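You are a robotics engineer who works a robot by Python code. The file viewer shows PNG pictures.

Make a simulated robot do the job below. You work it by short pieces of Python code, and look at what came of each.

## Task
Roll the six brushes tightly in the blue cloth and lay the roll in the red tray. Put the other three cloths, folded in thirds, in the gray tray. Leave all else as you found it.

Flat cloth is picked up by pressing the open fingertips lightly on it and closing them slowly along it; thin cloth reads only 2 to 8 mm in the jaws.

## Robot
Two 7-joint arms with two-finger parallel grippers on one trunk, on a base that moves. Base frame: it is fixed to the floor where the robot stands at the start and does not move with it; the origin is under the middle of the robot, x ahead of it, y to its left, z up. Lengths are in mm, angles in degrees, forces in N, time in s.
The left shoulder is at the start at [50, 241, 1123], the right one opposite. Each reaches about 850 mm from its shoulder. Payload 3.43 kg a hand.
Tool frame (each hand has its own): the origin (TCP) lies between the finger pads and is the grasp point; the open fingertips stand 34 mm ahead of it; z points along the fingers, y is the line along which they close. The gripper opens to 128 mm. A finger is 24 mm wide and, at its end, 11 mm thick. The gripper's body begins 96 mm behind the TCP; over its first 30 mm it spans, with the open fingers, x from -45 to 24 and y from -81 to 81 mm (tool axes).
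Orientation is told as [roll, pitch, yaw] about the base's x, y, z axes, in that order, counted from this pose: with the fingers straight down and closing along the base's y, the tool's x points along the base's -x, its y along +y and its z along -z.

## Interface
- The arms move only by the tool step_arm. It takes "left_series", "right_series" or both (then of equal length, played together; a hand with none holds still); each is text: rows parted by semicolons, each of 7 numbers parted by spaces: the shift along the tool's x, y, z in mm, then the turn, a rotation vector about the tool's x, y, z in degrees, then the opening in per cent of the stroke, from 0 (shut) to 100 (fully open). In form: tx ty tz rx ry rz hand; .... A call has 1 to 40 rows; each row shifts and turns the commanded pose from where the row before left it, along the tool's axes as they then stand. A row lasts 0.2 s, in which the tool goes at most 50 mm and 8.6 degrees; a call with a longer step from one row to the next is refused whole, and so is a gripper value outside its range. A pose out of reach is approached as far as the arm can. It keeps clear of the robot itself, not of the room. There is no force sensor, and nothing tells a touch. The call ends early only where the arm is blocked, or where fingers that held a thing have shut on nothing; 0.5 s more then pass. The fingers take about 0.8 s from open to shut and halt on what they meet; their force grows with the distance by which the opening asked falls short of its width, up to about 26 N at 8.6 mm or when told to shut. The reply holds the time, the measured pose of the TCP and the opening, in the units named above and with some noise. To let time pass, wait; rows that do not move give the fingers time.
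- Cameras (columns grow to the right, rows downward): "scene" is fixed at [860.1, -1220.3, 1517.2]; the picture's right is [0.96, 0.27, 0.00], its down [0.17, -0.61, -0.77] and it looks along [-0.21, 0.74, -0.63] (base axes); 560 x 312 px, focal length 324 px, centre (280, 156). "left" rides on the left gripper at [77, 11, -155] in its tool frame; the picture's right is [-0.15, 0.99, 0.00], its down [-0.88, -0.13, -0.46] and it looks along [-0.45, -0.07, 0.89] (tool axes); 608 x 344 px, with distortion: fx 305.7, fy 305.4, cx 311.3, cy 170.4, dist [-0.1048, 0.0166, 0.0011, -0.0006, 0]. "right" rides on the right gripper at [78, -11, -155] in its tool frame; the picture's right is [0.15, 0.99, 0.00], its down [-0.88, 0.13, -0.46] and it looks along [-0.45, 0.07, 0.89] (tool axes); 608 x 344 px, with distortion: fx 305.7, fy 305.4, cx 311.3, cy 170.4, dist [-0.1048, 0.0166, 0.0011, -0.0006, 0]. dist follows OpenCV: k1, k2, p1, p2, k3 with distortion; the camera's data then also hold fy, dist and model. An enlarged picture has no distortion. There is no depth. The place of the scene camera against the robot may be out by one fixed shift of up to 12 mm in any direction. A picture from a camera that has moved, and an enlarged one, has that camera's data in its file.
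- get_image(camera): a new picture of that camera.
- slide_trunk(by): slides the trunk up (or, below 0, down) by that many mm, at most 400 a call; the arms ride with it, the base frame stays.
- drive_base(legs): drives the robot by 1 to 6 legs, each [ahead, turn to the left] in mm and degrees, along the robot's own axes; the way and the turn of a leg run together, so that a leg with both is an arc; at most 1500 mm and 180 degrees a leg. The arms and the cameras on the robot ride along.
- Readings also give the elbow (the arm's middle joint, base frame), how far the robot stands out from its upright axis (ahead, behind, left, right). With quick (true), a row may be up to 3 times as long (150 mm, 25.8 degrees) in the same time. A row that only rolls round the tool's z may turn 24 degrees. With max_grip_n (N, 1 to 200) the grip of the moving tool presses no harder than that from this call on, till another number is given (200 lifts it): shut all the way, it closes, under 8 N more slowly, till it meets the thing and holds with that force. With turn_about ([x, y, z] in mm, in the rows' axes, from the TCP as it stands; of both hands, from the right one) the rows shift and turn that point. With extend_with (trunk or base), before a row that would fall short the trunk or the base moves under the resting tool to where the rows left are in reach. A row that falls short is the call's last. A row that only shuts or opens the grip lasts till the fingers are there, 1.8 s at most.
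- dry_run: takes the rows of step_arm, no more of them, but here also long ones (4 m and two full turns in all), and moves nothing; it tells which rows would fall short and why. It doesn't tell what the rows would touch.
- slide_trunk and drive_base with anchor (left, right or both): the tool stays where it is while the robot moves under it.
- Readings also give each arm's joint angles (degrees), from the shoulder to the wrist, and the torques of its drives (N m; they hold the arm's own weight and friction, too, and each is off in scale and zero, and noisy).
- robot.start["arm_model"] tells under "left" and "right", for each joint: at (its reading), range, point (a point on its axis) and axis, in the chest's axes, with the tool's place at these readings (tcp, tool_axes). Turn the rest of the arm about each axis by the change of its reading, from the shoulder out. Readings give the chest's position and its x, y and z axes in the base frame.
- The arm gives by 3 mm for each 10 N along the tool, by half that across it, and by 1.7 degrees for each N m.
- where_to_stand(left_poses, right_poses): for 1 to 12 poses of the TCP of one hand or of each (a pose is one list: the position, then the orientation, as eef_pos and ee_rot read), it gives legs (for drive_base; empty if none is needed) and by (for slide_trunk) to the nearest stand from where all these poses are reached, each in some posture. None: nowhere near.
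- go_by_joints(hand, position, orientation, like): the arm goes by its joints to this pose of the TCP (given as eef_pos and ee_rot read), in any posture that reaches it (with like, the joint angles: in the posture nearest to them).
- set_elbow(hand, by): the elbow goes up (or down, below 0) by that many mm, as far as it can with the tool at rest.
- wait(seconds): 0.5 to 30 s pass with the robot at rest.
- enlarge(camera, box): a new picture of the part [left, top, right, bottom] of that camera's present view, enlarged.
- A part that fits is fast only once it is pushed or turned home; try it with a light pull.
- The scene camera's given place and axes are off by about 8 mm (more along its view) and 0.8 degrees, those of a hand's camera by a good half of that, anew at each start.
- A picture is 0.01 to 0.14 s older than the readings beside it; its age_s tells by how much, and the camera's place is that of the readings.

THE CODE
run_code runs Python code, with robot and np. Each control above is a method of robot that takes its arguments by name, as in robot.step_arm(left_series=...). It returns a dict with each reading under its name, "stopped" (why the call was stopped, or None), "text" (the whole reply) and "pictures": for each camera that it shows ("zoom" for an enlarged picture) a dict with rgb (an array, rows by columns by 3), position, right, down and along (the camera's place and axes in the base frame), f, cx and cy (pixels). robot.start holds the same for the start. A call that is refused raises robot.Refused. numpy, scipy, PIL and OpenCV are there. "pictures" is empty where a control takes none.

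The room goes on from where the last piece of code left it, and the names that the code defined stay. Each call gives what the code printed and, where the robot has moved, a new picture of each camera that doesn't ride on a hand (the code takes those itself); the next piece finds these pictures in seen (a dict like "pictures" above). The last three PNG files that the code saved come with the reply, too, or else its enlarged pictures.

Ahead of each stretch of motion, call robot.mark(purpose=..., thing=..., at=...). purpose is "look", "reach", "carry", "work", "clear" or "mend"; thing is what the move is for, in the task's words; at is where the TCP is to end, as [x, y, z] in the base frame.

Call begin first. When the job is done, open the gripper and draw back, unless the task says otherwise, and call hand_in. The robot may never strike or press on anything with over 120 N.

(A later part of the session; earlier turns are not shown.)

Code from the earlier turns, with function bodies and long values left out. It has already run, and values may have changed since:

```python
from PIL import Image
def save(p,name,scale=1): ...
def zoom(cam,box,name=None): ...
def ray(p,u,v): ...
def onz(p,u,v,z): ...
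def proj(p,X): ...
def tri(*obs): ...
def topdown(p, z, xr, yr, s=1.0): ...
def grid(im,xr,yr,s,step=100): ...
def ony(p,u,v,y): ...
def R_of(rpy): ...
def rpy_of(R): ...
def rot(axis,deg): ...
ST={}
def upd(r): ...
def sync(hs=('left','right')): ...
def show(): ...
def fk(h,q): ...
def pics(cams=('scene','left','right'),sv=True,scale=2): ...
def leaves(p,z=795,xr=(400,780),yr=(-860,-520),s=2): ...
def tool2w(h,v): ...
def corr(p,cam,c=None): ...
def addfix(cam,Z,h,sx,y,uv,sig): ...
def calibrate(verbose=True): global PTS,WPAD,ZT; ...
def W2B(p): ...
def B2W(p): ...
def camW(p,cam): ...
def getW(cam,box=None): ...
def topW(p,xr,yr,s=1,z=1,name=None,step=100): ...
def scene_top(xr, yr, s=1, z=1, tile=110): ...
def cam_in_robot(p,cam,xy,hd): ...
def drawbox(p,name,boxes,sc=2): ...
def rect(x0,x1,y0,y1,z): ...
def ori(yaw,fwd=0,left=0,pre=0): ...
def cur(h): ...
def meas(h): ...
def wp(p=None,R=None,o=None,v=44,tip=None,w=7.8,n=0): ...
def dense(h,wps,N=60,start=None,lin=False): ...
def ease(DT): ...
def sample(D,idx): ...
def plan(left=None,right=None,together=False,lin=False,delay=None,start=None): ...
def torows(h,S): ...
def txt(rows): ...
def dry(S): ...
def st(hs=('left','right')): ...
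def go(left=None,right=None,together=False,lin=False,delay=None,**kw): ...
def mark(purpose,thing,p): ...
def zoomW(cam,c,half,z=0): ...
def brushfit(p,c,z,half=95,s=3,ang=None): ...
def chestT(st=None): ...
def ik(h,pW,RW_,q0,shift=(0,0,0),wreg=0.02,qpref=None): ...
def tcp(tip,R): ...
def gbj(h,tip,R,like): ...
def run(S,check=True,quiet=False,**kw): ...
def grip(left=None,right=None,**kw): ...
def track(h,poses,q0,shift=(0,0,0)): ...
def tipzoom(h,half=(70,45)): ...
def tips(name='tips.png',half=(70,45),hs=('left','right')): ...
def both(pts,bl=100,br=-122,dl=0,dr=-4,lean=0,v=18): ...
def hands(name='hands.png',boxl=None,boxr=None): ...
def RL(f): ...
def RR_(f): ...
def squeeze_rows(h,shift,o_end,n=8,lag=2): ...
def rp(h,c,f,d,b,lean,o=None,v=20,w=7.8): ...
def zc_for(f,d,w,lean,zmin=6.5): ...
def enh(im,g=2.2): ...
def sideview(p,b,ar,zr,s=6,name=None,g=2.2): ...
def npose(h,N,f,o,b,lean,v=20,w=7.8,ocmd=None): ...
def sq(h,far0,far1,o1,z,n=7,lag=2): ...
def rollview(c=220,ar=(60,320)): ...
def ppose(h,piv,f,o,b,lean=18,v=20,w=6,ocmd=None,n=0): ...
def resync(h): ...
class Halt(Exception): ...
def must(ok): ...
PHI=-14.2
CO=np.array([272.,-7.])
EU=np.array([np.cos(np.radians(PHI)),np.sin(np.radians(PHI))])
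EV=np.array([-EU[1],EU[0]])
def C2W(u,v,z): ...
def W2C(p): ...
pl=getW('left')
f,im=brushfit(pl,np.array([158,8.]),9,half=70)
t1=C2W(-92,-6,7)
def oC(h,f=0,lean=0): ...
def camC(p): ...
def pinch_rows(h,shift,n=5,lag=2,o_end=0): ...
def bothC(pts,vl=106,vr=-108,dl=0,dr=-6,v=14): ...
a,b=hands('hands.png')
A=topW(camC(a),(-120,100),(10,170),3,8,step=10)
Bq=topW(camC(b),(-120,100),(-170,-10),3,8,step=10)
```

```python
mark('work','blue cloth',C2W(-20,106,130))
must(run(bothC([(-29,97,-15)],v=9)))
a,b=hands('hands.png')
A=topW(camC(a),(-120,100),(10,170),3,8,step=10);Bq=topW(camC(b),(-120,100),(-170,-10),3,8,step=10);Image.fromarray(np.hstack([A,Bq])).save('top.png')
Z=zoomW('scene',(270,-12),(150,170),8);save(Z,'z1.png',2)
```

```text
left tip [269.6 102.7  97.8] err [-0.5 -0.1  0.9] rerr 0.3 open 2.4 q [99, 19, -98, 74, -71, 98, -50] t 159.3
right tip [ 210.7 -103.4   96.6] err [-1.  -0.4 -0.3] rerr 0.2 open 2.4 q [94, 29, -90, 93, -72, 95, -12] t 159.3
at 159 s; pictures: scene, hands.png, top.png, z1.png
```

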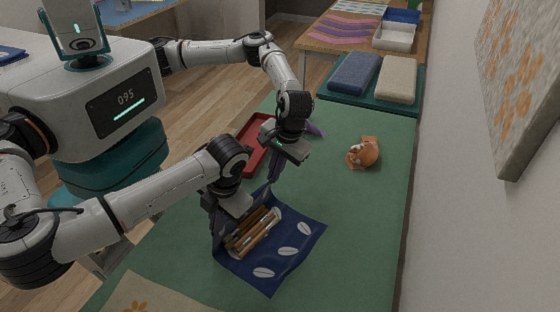

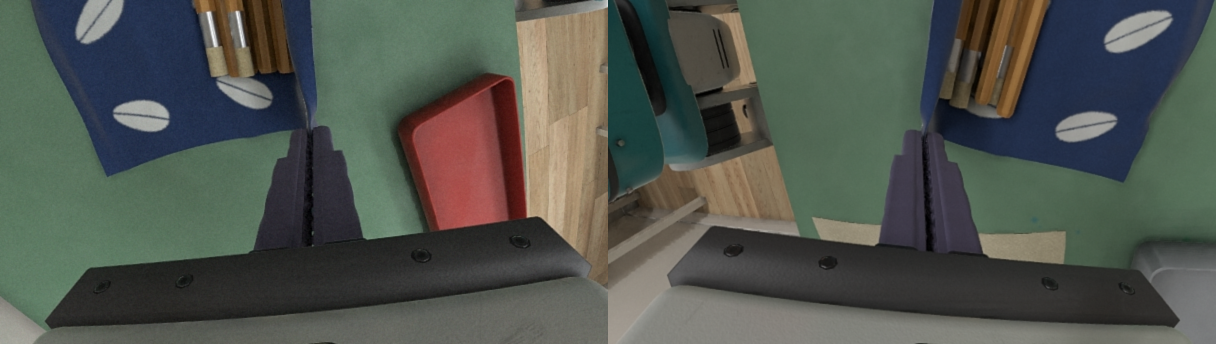

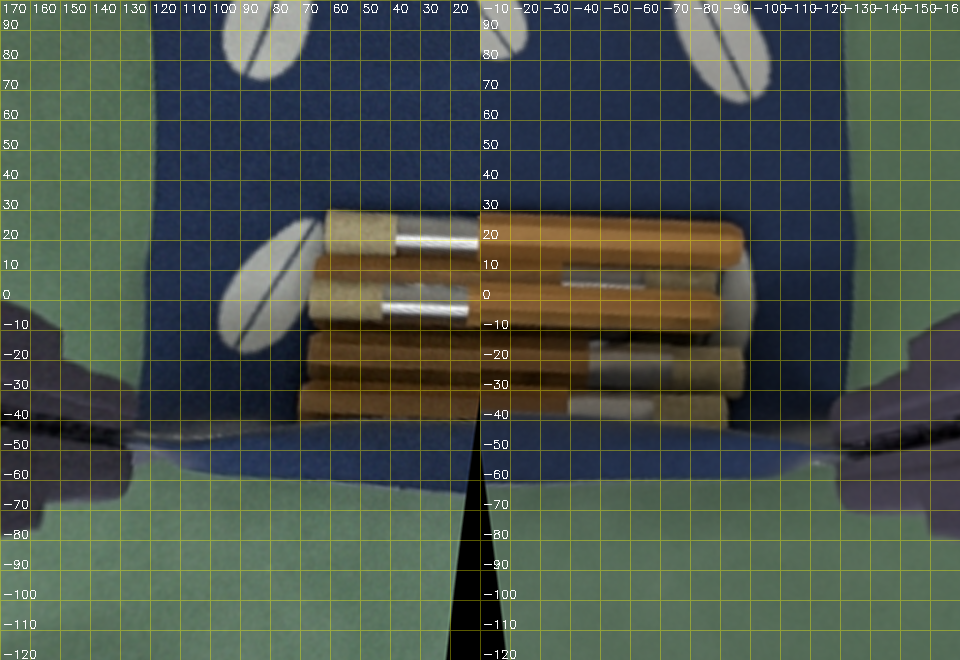

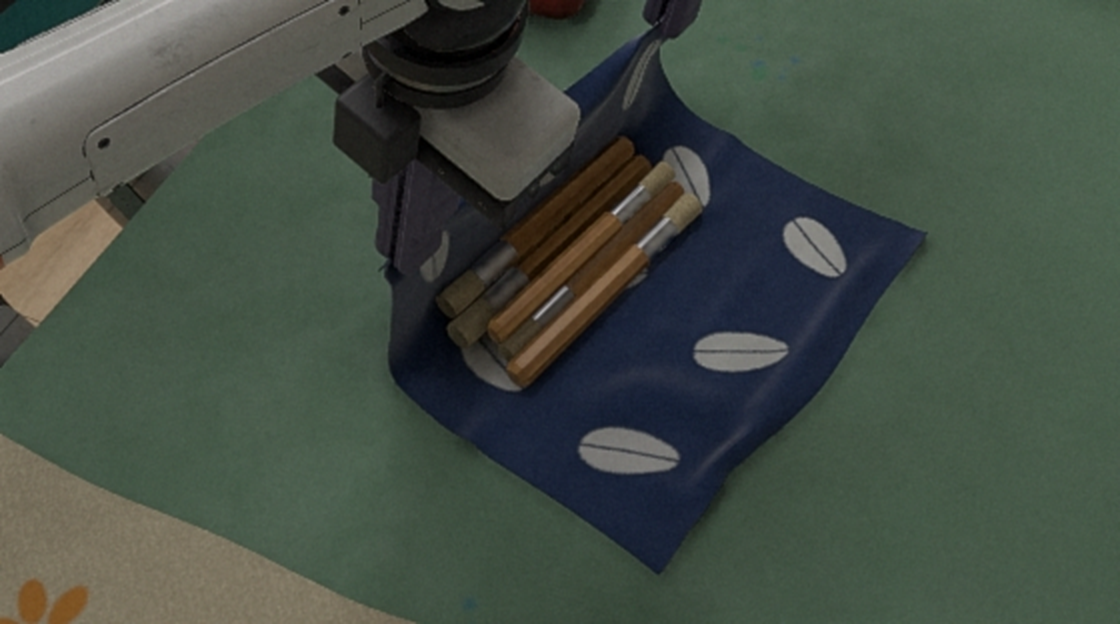

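```python
mark('work','blue cloth',C2W(40,106,55))
must(run(bothC([(15,80,-17),(35,46,-17),(35,20,-14)],v=14)))
must(grip(14,14,quiet=True))
mark('reach','blue cloth',C2W(130,106,75))
must(go(left=[wp(tip=C2W(42,106,48),o=20,v=16),wp(tip=C2W(128,106,40),R=oC('left',4),o=26,v=28)],right=[wp(tip=C2W(36,-108,48),o=20,v=16),wp(tip=C2W(132,-110,40),R=oC('right'),o=26,v=28)],together=True))
a,b=hands('hands.png')
A=topW(camC(a),(-70,190),(0,160),3,3,step=10);Bq=topW(camC(b),(-70,190),(-170,-10),3,3,step=10);Image.fromarray(np.hstack([A,Bq])).save('top.png')
Z=zoomW('scene',(300,-12),(130,170),8);save(Z,'z1.png',2)
```

```text
left tip [331.5  86.8  20.1] err [-0.5 -0.3  0.1] rerr 0.2 open 2.4 q [90, 7, -101, 49, -76, 94, -63] t 161.9
right tip [ 272.5 -118.3   19.8] err [-1.2  0.5 -0.2] rerr 0.2 open 2.4 q [87, 24, -95, 76, -78, 89, -24] t 161.9
left tip [421.4  64.3  40.4] err [-0.7 -0.1  0.4] rerr 0.0 open 26.4 q [92, 5, -100, 45, -83, 81, -65] t 164.6
right tip [ 372.5 -146.1   39.6] err [-0.5 -0.  -0.4] rerr 0.1 open 26.4 q [91, 21, -95, 65, -87, 86, -32] t 164.6
at 165 s; pictures: scene, hands.png, top.png, z1.png
```

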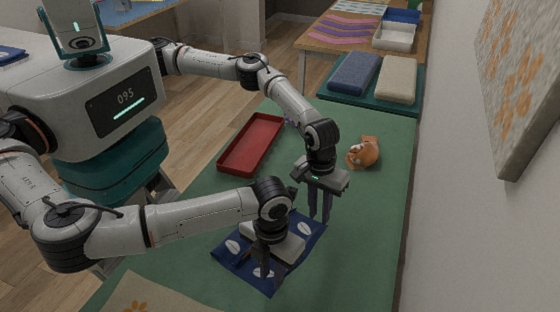

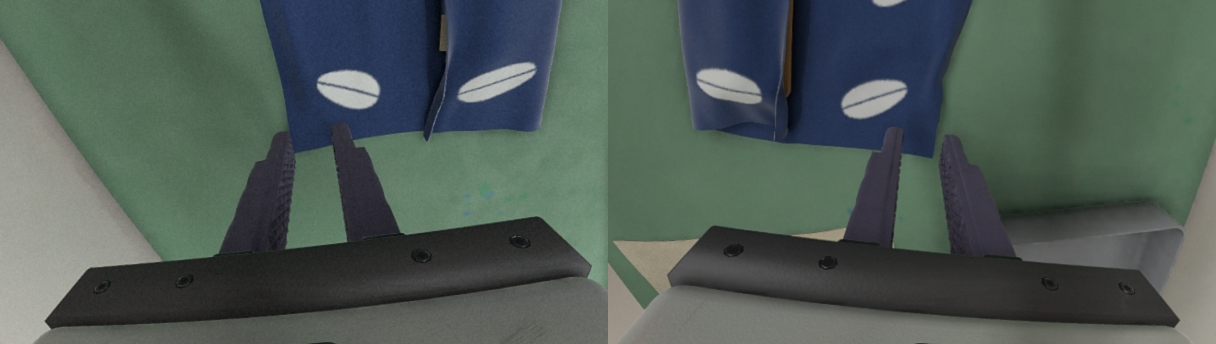

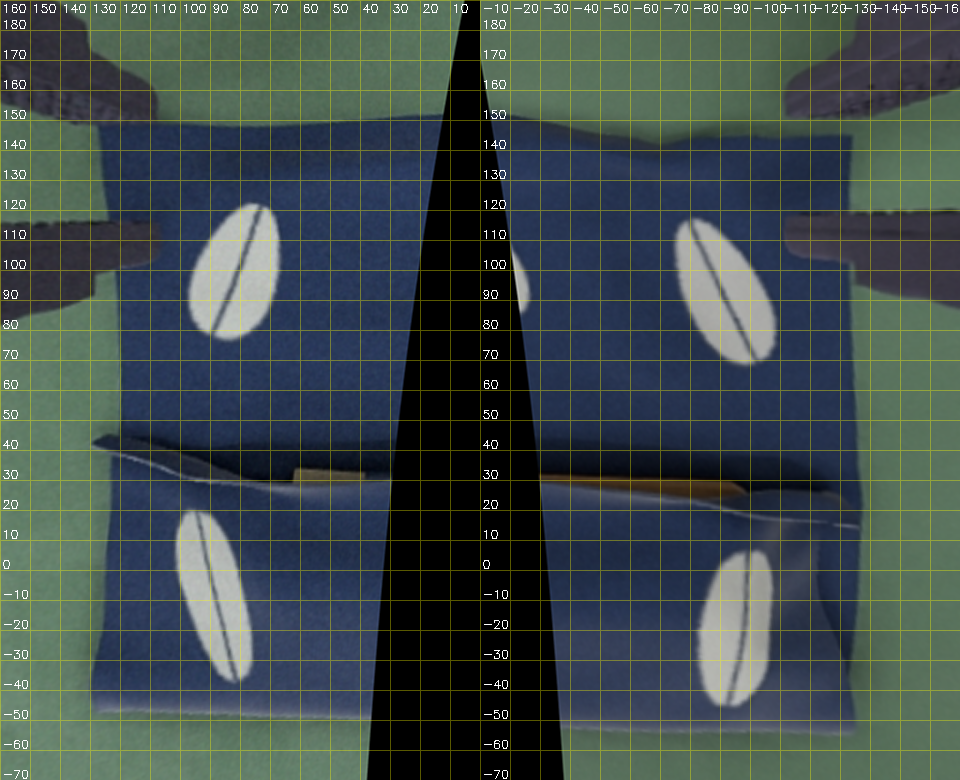

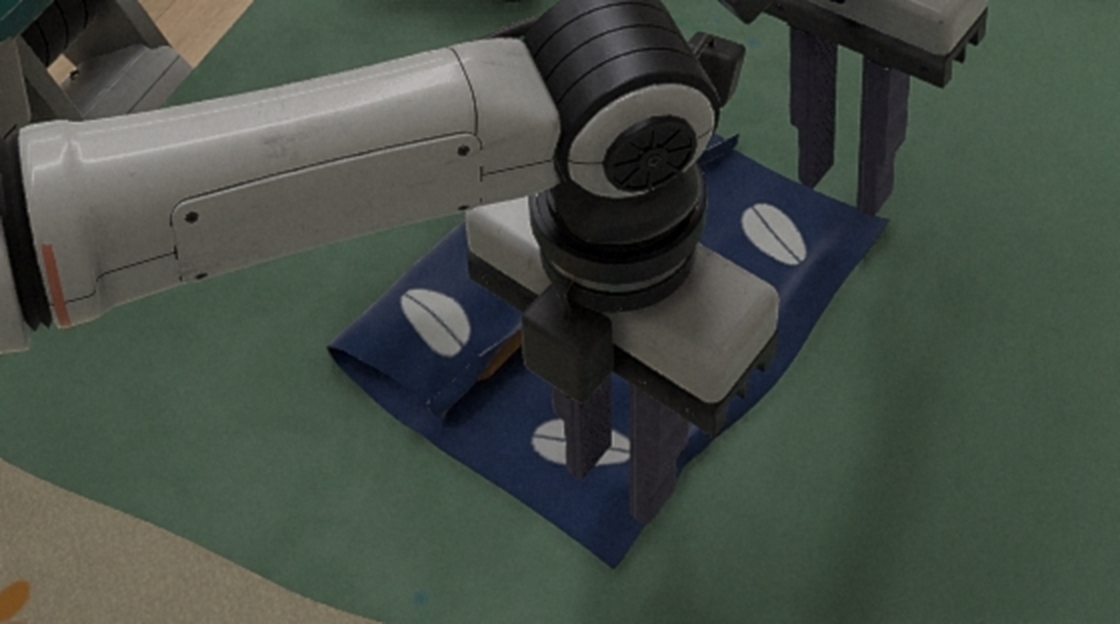

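```python
S=plan(left=[wp(tip=C2W(138.5,108,14),R=oC('left'),v=20),wp(tip=C2W(138.5,108,1.2),v=6)],right=[wp(tip=C2W(133.5,-107,14),v=20),wp(tip=C2W(133.5,-107,1.8),v=6)],together=True)
print(dry(S)); print(ik('left',tcp(C2W(138.5,108,1.2),oC('left')),oC('left'),ST['left_joint angles']))
```

```text
every row is in reach
(array([ 85., -11., -99.,   9., -82.,  84., -83.]), 0.4, array([146., 153., 301.]))
at 165 s; pictures: scene
```

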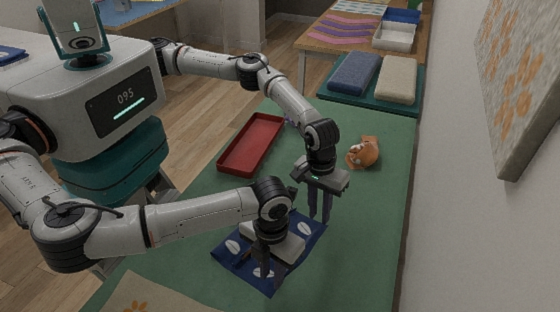

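```python
mark('reach','blue cloth',C2W(138.5,108,36))
must(run(S))
mark('work','blue cloth',C2W(127,108,36))
must(run({h:pinch_rows(h,np.r_[-EU*11,0]) for h in('left','right')},check=False))
mark('work','blue cloth',C2W(10,108,150))
must(run(bothC([(118,18,3),(75,62,10),(38,98,15),(16,118,18)],vl=108,vr=-107,dr=-5,v=16)))
a,b=hands('hands.png')
A=topW(camC(a),(-120,100),(0,160),3,15,step=10);Bq=topW(camC(b),(-120,100),(-160,0),3,15,step=10);Image.fromarray(np.hstack([A,Bq])).save('top.png')
Z=zoomW('scene',(270,-12),(150,170),8);save(Z,'z1.png',2)
```

```text
left tip [431.9  63.8   3.6] err [-0.9  0.   2.4] rerr 0.1 open 26.2 q [86, -11, -104, 10, -78, 84, -83] t 166.4
right tip [ 374.3 -143.1    4.4] err [-0.9  0.3  2.6] rerr 0.1 open 26.2 q [88, 20, -96, 63, -89, 83, -32] t 166.4
left tip [422.1  65.6   3.6] err [ 0.  -0.8  2.4] rerr 0.2 open 1.9 q [88, -2, -104, 29, -78, 82, -74] t 169.6
right tip [ 364.5 -139.8    4.5] err [-0.2  0.9  2.7] rerr 0.4 open 2.4 q [88, 21, -96, 67, -89, 82, -30] t 169.6
left tip [313.9  93.4 118.7] err [-0.1 -0.2  0.7] rerr 0.3 open 1.9 q [107, 33, -102, 104, -92, 74, -32] t 172.6
right tip [ 255.6 -113.8  118. ] err [-0.8 -0.3 -0. ] rerr 0.2 open 2.4 q [104, 30, -96, 114, -97, 89, 8] t 172.6
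at 173 s; pictures: scene, hands.png, top.png, z1.png
```

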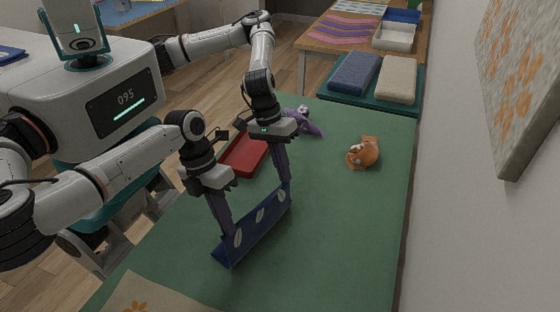

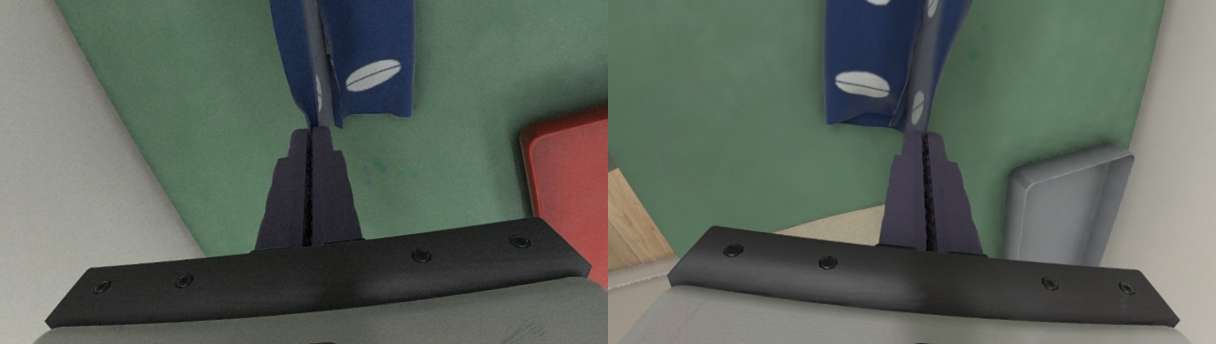

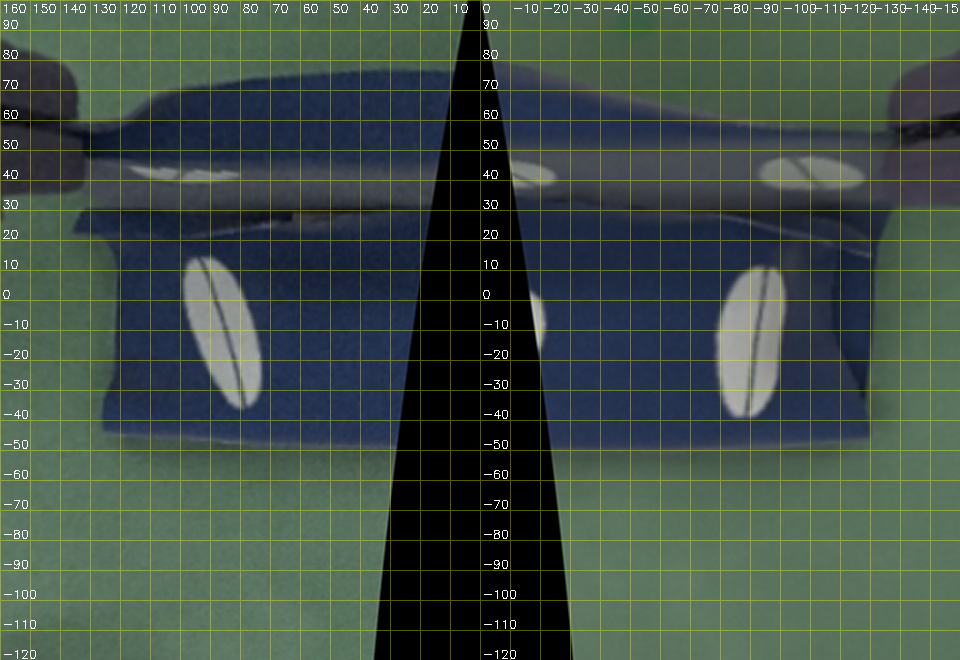

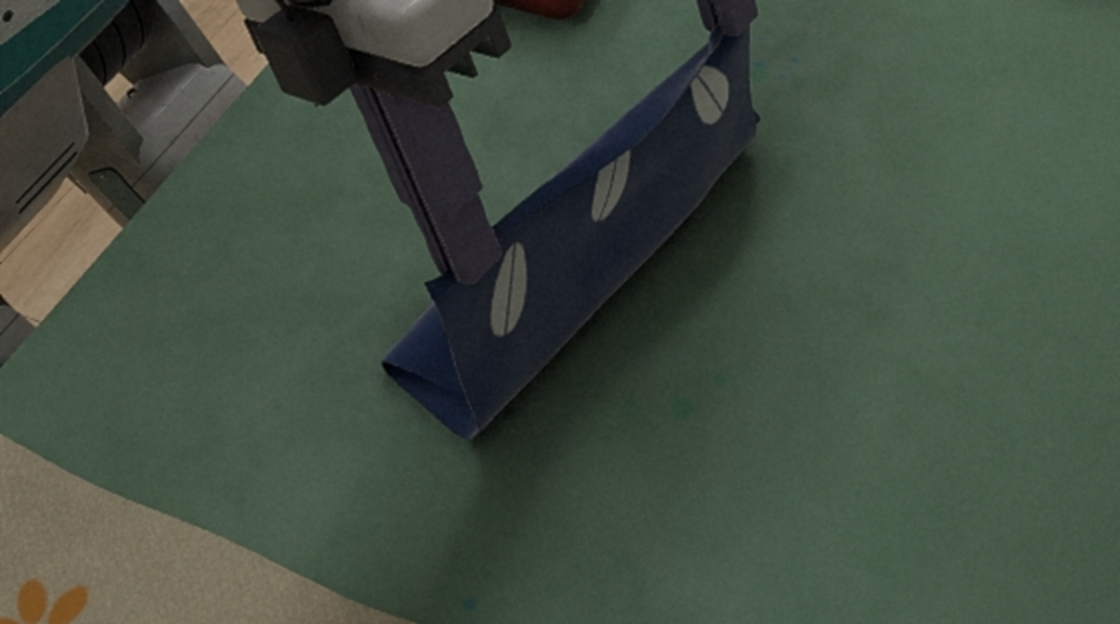

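```python
mark('work','blue cloth',C2W(-100,108,40))
must(run(bothC([(-30,116,22),(-72,88,25),(-96,42,25),(-91,11,22)],vl=108,vr=-107,dr=-5,v=18)))
a,b=hands('hands.png')
A=topW(camC(a),(-140,60),(0,160),3,12,step=10);Bq=topW(camC(b),(-140,60),(-160,0),3,12,step=10);Image.fromarray(np.hstack([A,Bq])).save('top.png')
Z=zoomW('scene',(230,0),(130,170),8);save(Z,'z1.png',2)
```

```text
left tip [210.5 119.4  11.6] err [ 0.3 -0.6  0.7] rerr 0.4 open 1.9 q [98, 43, -113, 131, -120, 69, -8] t 175.5
right tip [152.  -87.1  10.4] err [-0.7 -0.1 -0.6] rerr 0.2 open 2.2 q [94, 20, -108, 132, -116, 88, 39] t 175.5
at 175 s; pictures: scene, hands.png, top.png, z1.png
```

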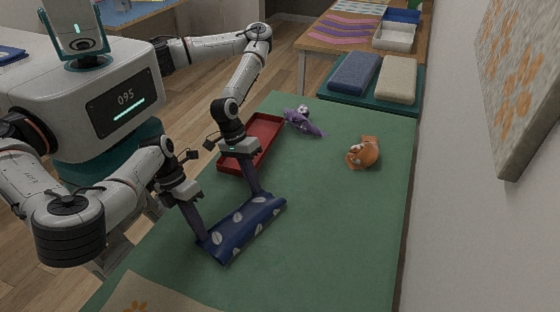

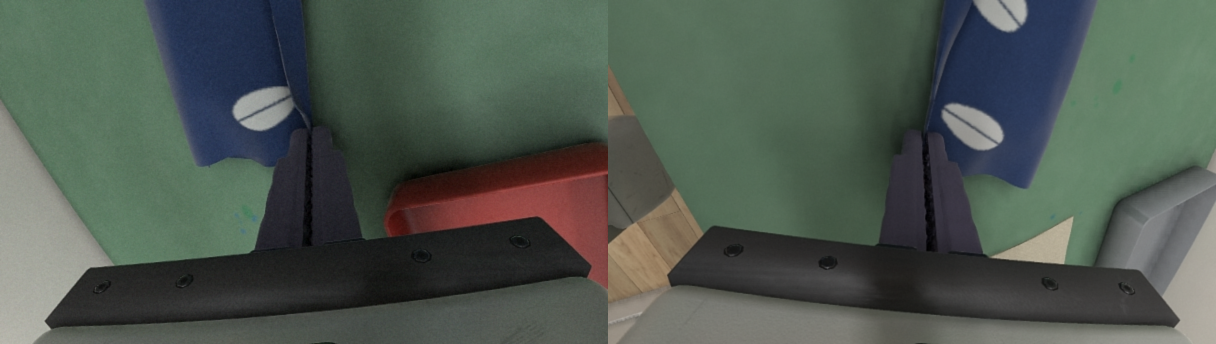

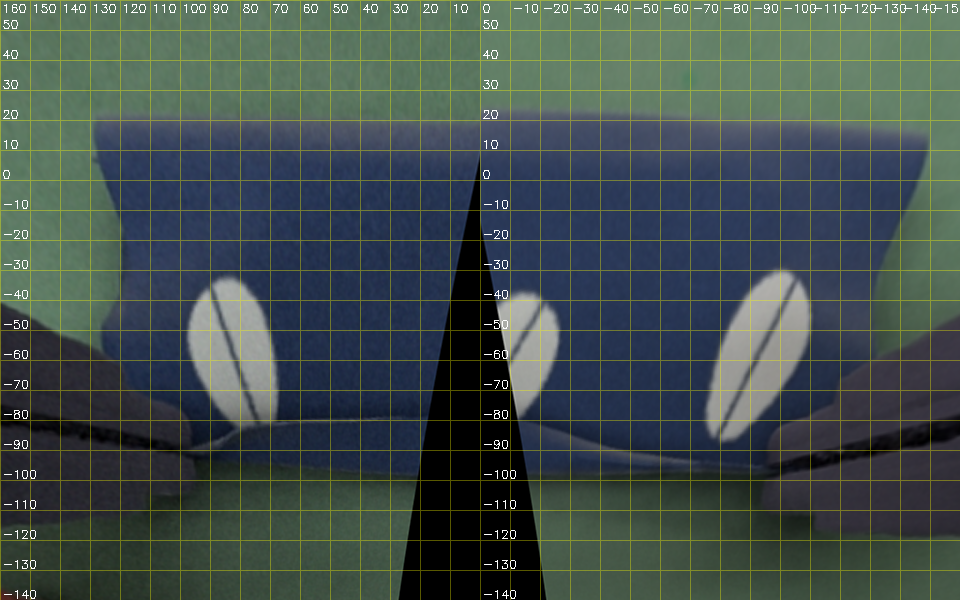

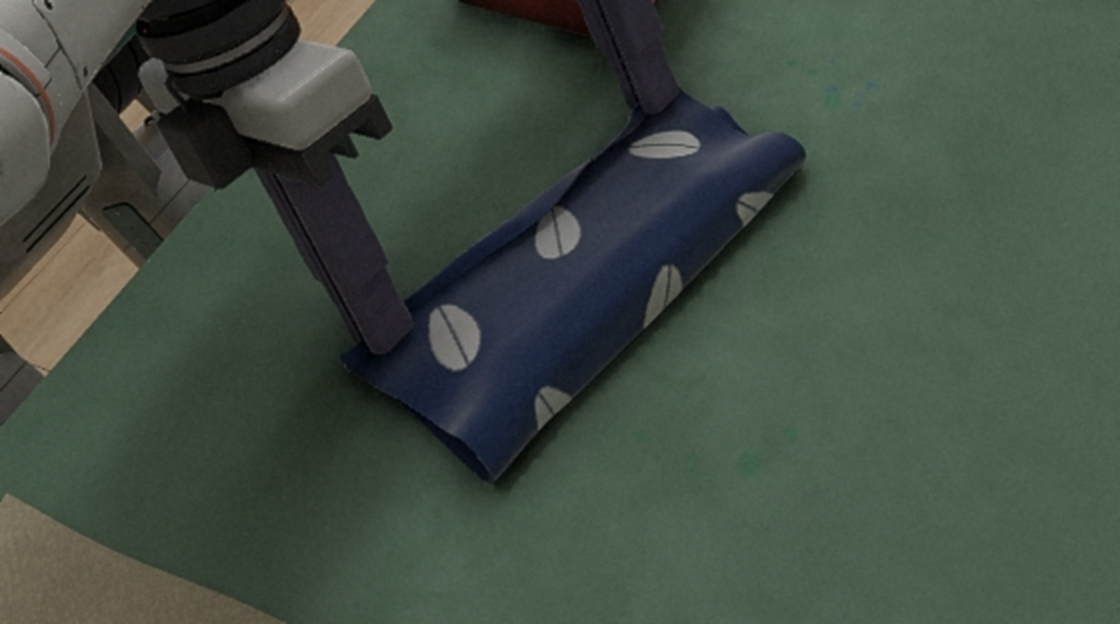

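```python
must(grip(13,13,quiet=True))
RPR=ori(0,fwd=45,pre=PHI)
VC=-8
S=plan(left=[wp(tip=C2W(-101,110,38),o=20,v=16),wp(tip=C2W(-55,45,62),R=oC('left',6),o=90,v=25),wp(tip=C2W(-28,VC,52),R=oC('left'),o=96,v=25)],
       right=[wp(tip=C2W(-106,-109,38),o=20,v=16),wp(tip=C2W(-112,-70,48),R=ori(-45,fwd=34,pre=PHI),o=50,v=25),wp(tip=C2W(-112,VC,30),R=RPR,o=70,v=25)],delay={'left':0})
print(dry(S))
for f in (35,45): print(ik('right',tcp(C2W(-95,VC,10),ori(0,fwd=f,pre=PHI)),ori(0,fwd=f,pre=PHI),ST['right_joint angles']))
```

```text
every row is in reach
(array([ 104.,   -9., -117.,  116., -113.,   85.,  -36.]), 0.0, array([ 143., -181.,  390.]))
(array([ 104.,  -18., -122.,  115., -117.,   91.,  -27.]), 0.0, array([ 130., -136.,  387.]))
at 176 s; pictures: scene
```

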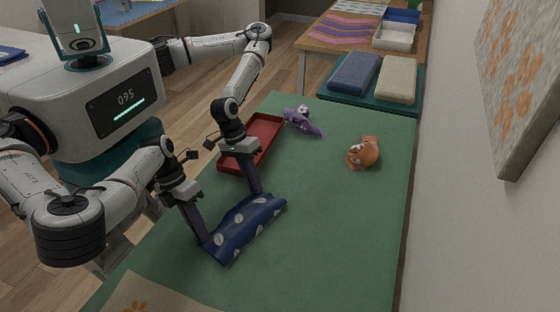

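```python
RPR=ori(0,fwd=38,pre=PHI)
S=plan(left=[wp(tip=C2W(-101,110,38),o=20,v=16),wp(tip=C2W(-55,45,62),R=oC('left',6),o=90,v=25),wp(tip=C2W(-28,VC,52),R=oC('left'),o=96,v=25)],
       right=[wp(tip=C2W(-106,-109,38),o=20,v=16),wp(tip=C2W(-118,-70,48),R=ori(-45,fwd=30,pre=PHI),o=50,v=25),wp(tip=C2W(-118,VC,30),R=RPR,o=70,v=25)])
mark('reach','blue cloth roll',C2W(-28,VC,86))
must(run(S))
a,b=hands('hands.png')
A=topW(camC(a),(-140,60),(-120,120),3,8,step=10);Bq=topW(camC(b),(-140,60),(-120,120),3,4,step=10);Image.fromarray(np.hstack([A,Bq])).save('top.png')
Z=zoomW('scene',(230,0),(130,170),8);save(Z,'z1.png',2)
```

```text
left tip [242.9  -7.6  53. ] err [-0.   0.3  1. ] rerr 0.2 open 96.3 q [99, 11, -102, 89, -81, 80, -28] t 179.9
right tip [154.9  14.1  29.7] err [-0.9  0.  -0.4] rerr 0.5 open 69.8 q [106, -14, -115, 118, -111, 90, -31] t 179.9
at 180 s; pictures: scene, hands.png, top.png, z1.png
```

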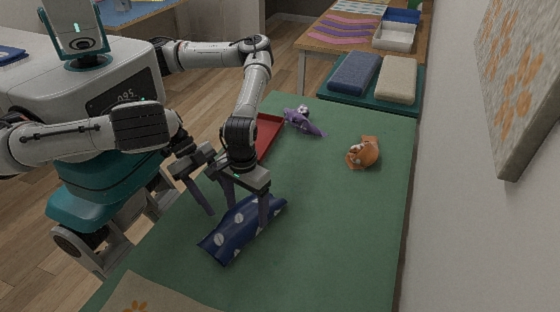

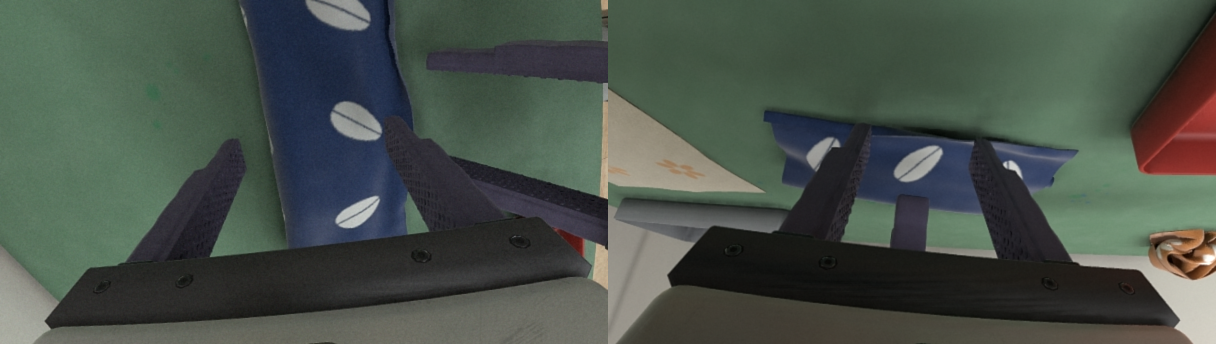

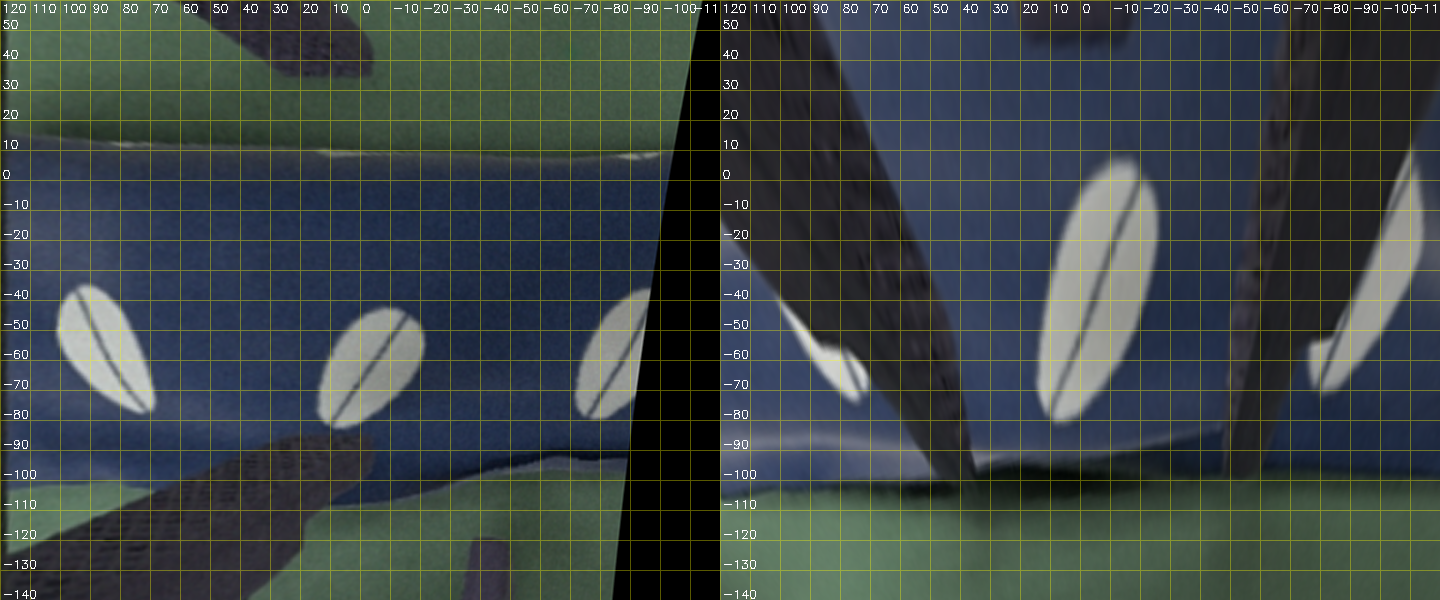

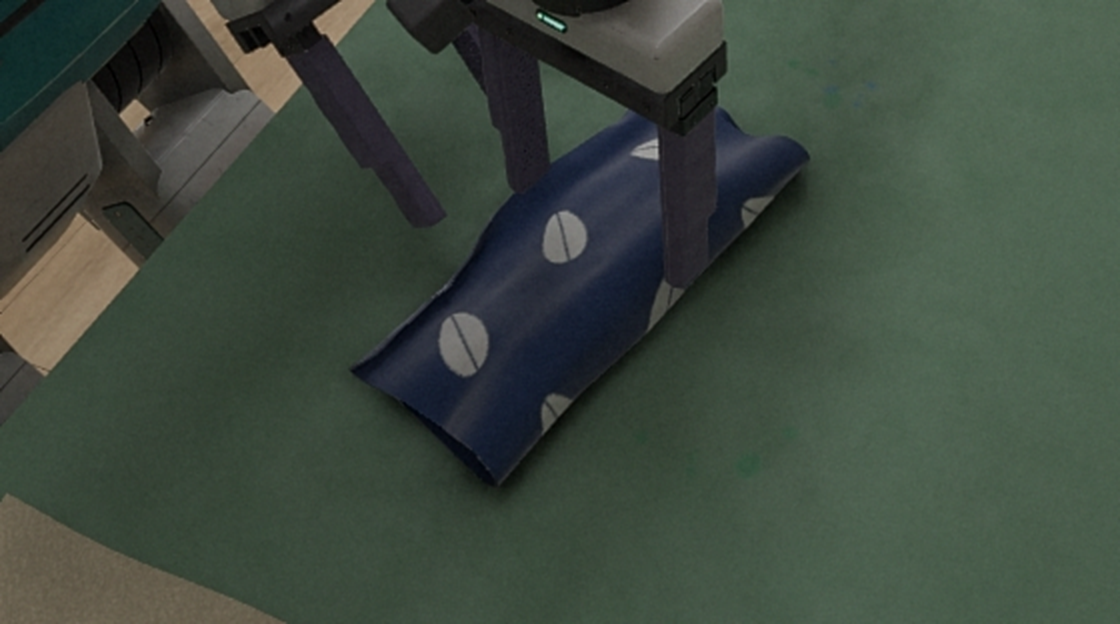

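```python
mark('reach','blue cloth roll',C2W(-27,VC,41))
must(go(left=[wp(tip=C2W(-27,VC,25),o=86,v=16),wp(tip=C2W(-27,VC,6.8),v=8)],right=[wp(tip=C2W(-84,VC,26),v=16),wp(tip=C2W(-79,VC,9.3),v=7)]))
a,b=hands('hands.png')
A=topW(camC(a),(-140,60),(-120,120),3,8,step=10);Bq=topW(camC(b),(-140,60),(-120,120),3,4,step=10);Image.fromarray(np.hstack([A,Bq])).save('top.png')
Z=zoomW('scene',(230,0),(130,170),8);save(Z,'z1.png',2)
```

```text
left tip [243.6  -8.2   7.3] err [-0.3  0.1  0.5] rerr 0.2 open 86.4 q [95, 10, -105, 88, -85, 76, -28] t 181.2
right tip [193.3   4.3  11.7] err [-0.3 -0.2  2.2] rerr 0.4 open 69.8 q [105, -10, -120, 115, -115, 85, -35] t 181.2
at 183 s; pictures: scene, hands.png, top.png, z1.png
```

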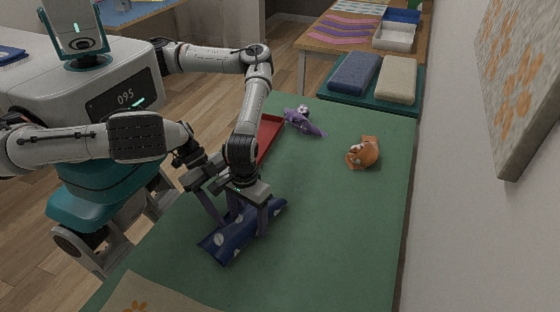

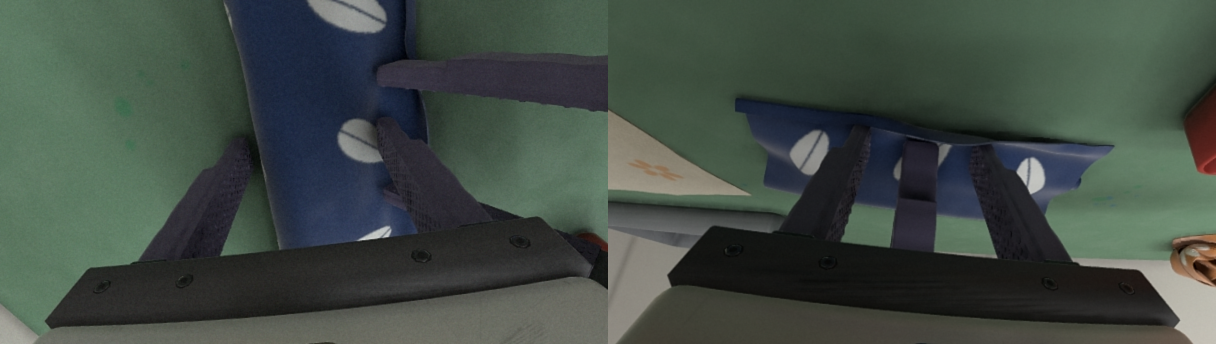

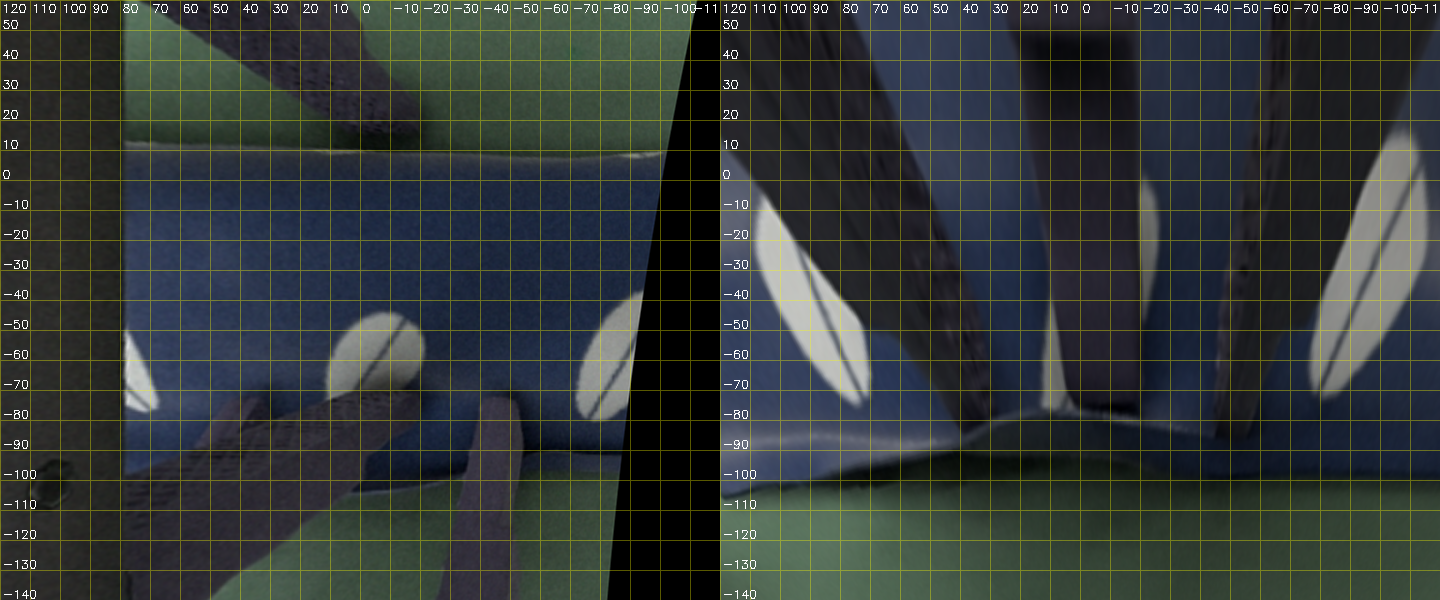

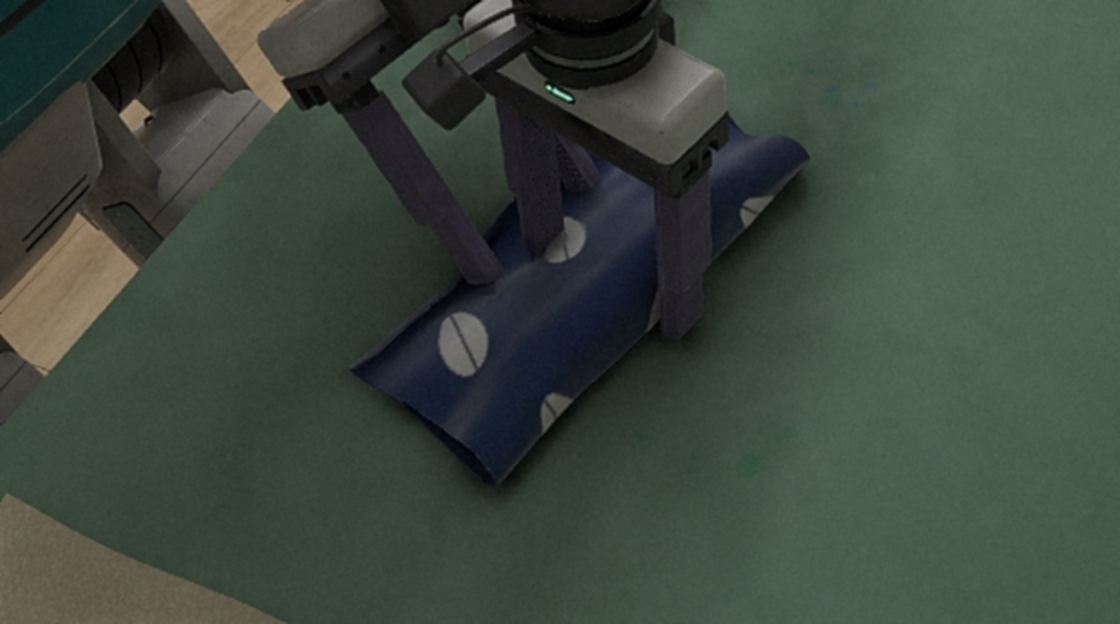

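```python
def lin_rows(h,shift,o_end=None,n=8,lag=2):
    p,R,o=cur(h);o_end=o if o_end is None else o_end
    return [(p+np.array(shift,float)*np.clip((i-lag)/n,0,1),R,o+(o_end-o)*min(1,i/n)) for i in range(1,n+lag+1)]
mark('work','blue cloth roll',C2W(-36,VC,41))
must(run({'left':lin_rows('left',np.r_[-9*EU,0],48),'right':lin_rows('right',np.r_[-24*EU,0])}))
def viewC(ur=(-140,60)):
    a,b=hands('hands.png')
    A=topW(camC(a),ur,(-130,110),3,8,step=10);Bq=topW(camC(b),ur,(-140,140),3,4,step=10);Image.fromarray(np.hstack([A,Bq])).save('top.png')
    Z=zoomW('scene',(220,0),(110,150),8);Image.fromarray(enh(Z['rgb'],1.4)).resize((1120,624),Image.LANCZOS).save('z1.png');return a,b,Z
a,b,Z=viewC()
```

```text
left tip [233.8  -5.8   8.2] err [-1.   0.   1.4] rerr 0.5 open 56.8 q [95, 11, -105, 90, -85, 76, -26] t 185.6
right tip [172.6   9.7  11.9] err [ 2.  -0.6  2.2] rerr 1.0 open 69.4 q [104, -14, -119, 116, -115, 88, -32] t 185.6
at 187 s; pictures: scene, hands.png, top.png, z1.png
```

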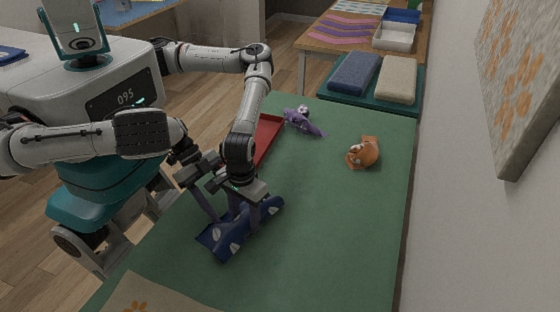

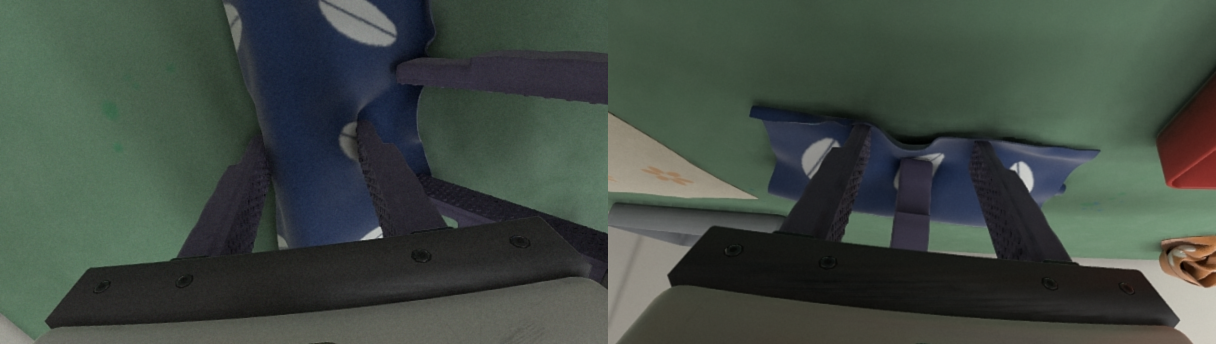

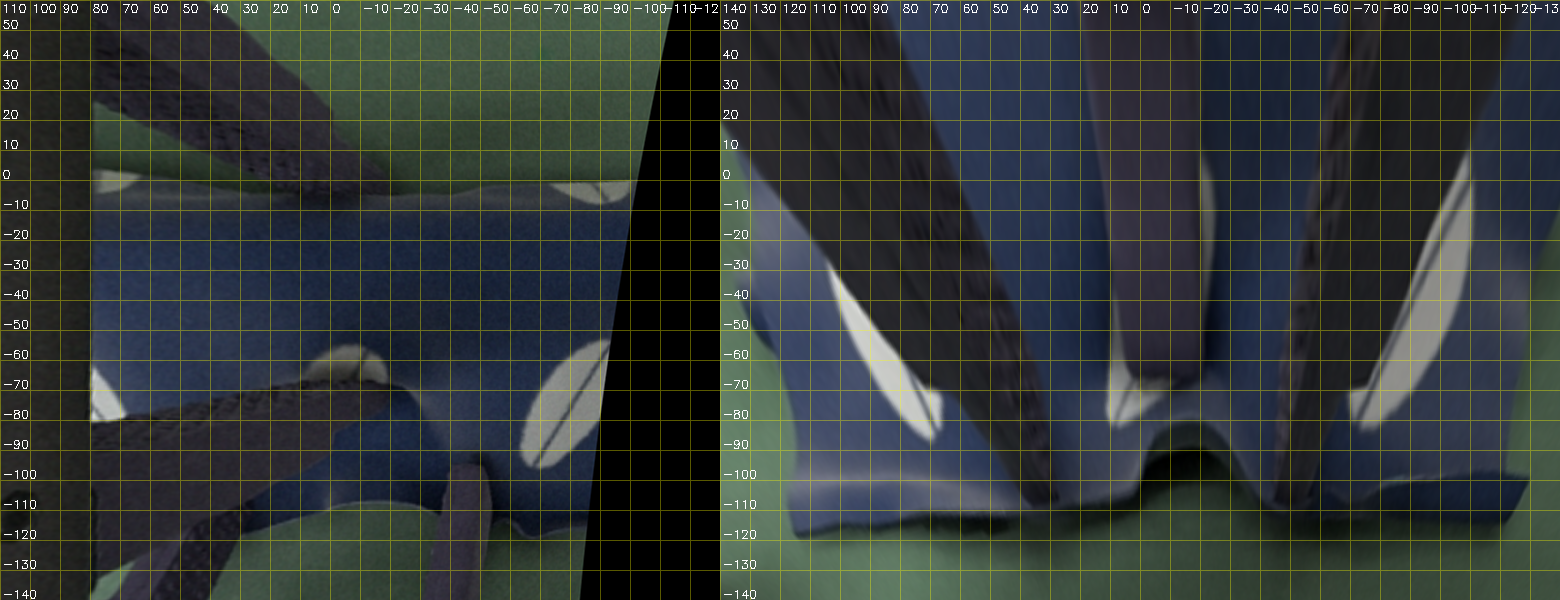

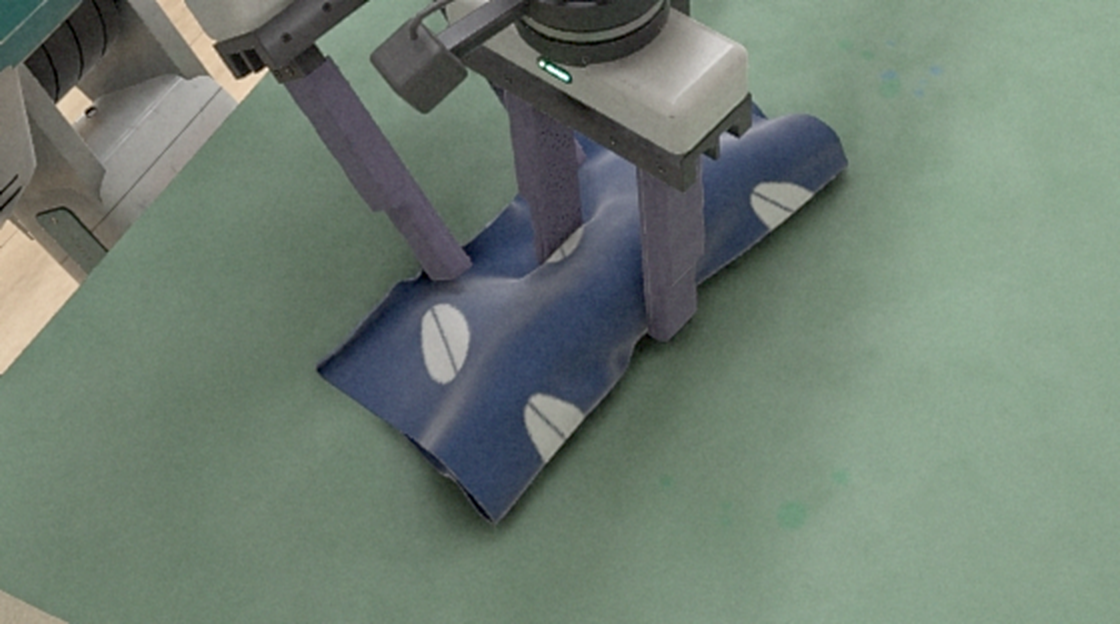

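```python
mark('work','blue cloth roll',C2W(-46,VC,44))
must(grip(left=61,quiet=True))
p,R,o=cur('left');L=[];n=7
for i in range(1,n+3):
    s=np.clip((i-1)/n,0,1);f=9*min(1,s*1.4);Rf=oC('left',f);w=61+(42-61)*s
    N=np.array([-66+3*s,6.8+11*np.sin(np.radians(f))]);tc=N+w/2*np.array([np.cos(np.radians(f)),np.sin(np.radians(f))])
    L.append((C2W(tc[0],VC,tc[1])-Rf[:,2]*34,Rf,61+(42-61)*np.clip((i-1)/(n-1),0,1)))
must(run({'left':L,'right':lin_rows('right',np.r_[-15*EU,0],n=7,lag=0)+lin_rows('right',np.r_[-15*EU,0],n=7,lag=0)[-1:]*2}))
a,b,Z=viewC((-150,50))
```

```text
STOP stopped in row 9 (left hand): the held thing left the tool; the commanded pose is now the measured one {'stopped in row 9 (left hand)': 'the held thing left the tool; the commanded pose is now the measured one'}
left tip [229.   -3.7  13.9] err [0. 0. 0.] rerr 0.0 open 41.9 q [98, 15, -107, 103, -95, 71, -15] t 190.6
right tip [157.3  13.3  11.3] err [0. 0. 0.] rerr 0.0 open 69.8 q [104, -15, -118, 117, -114, 89, -29] t 190.6
Traceback (most recent call last):
  File "code74", line 9, in <module>
    must(run({'left':L,'right':lin_rows('right',np.r_[-15*EU,0],n=7,lag=0)+lin_rows('right',np.r_[-15*EU,0],n=7,lag=0)[-1:]*2}))
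    ~~~~^^^^^^^^^^^^^^^^^^^^^^^^^^^^^^^^^^^^^^^^^^^^^^^^^^^^^^^^^^^^^^^^^^^^^^^^^^^^^^^^^^^^^^^^^^^^^^^^^^^^^^^^^^^^^^^^^^^^^^^^
  File "code58", line 4, in must
    if not ok: raise Halt('stopped')
               ^^^^^^^^^^^^^^^^^^^^^
Halt: stopped
at 191 s; pictures: scene
```

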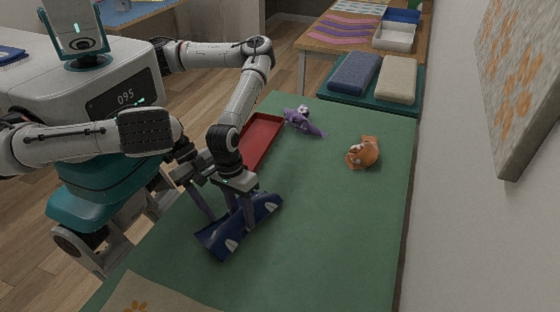

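```python
a,b,Z=viewC((-150,50))
```

```text
at 191 s; pictures: hands.png, top.png, z1.png
```

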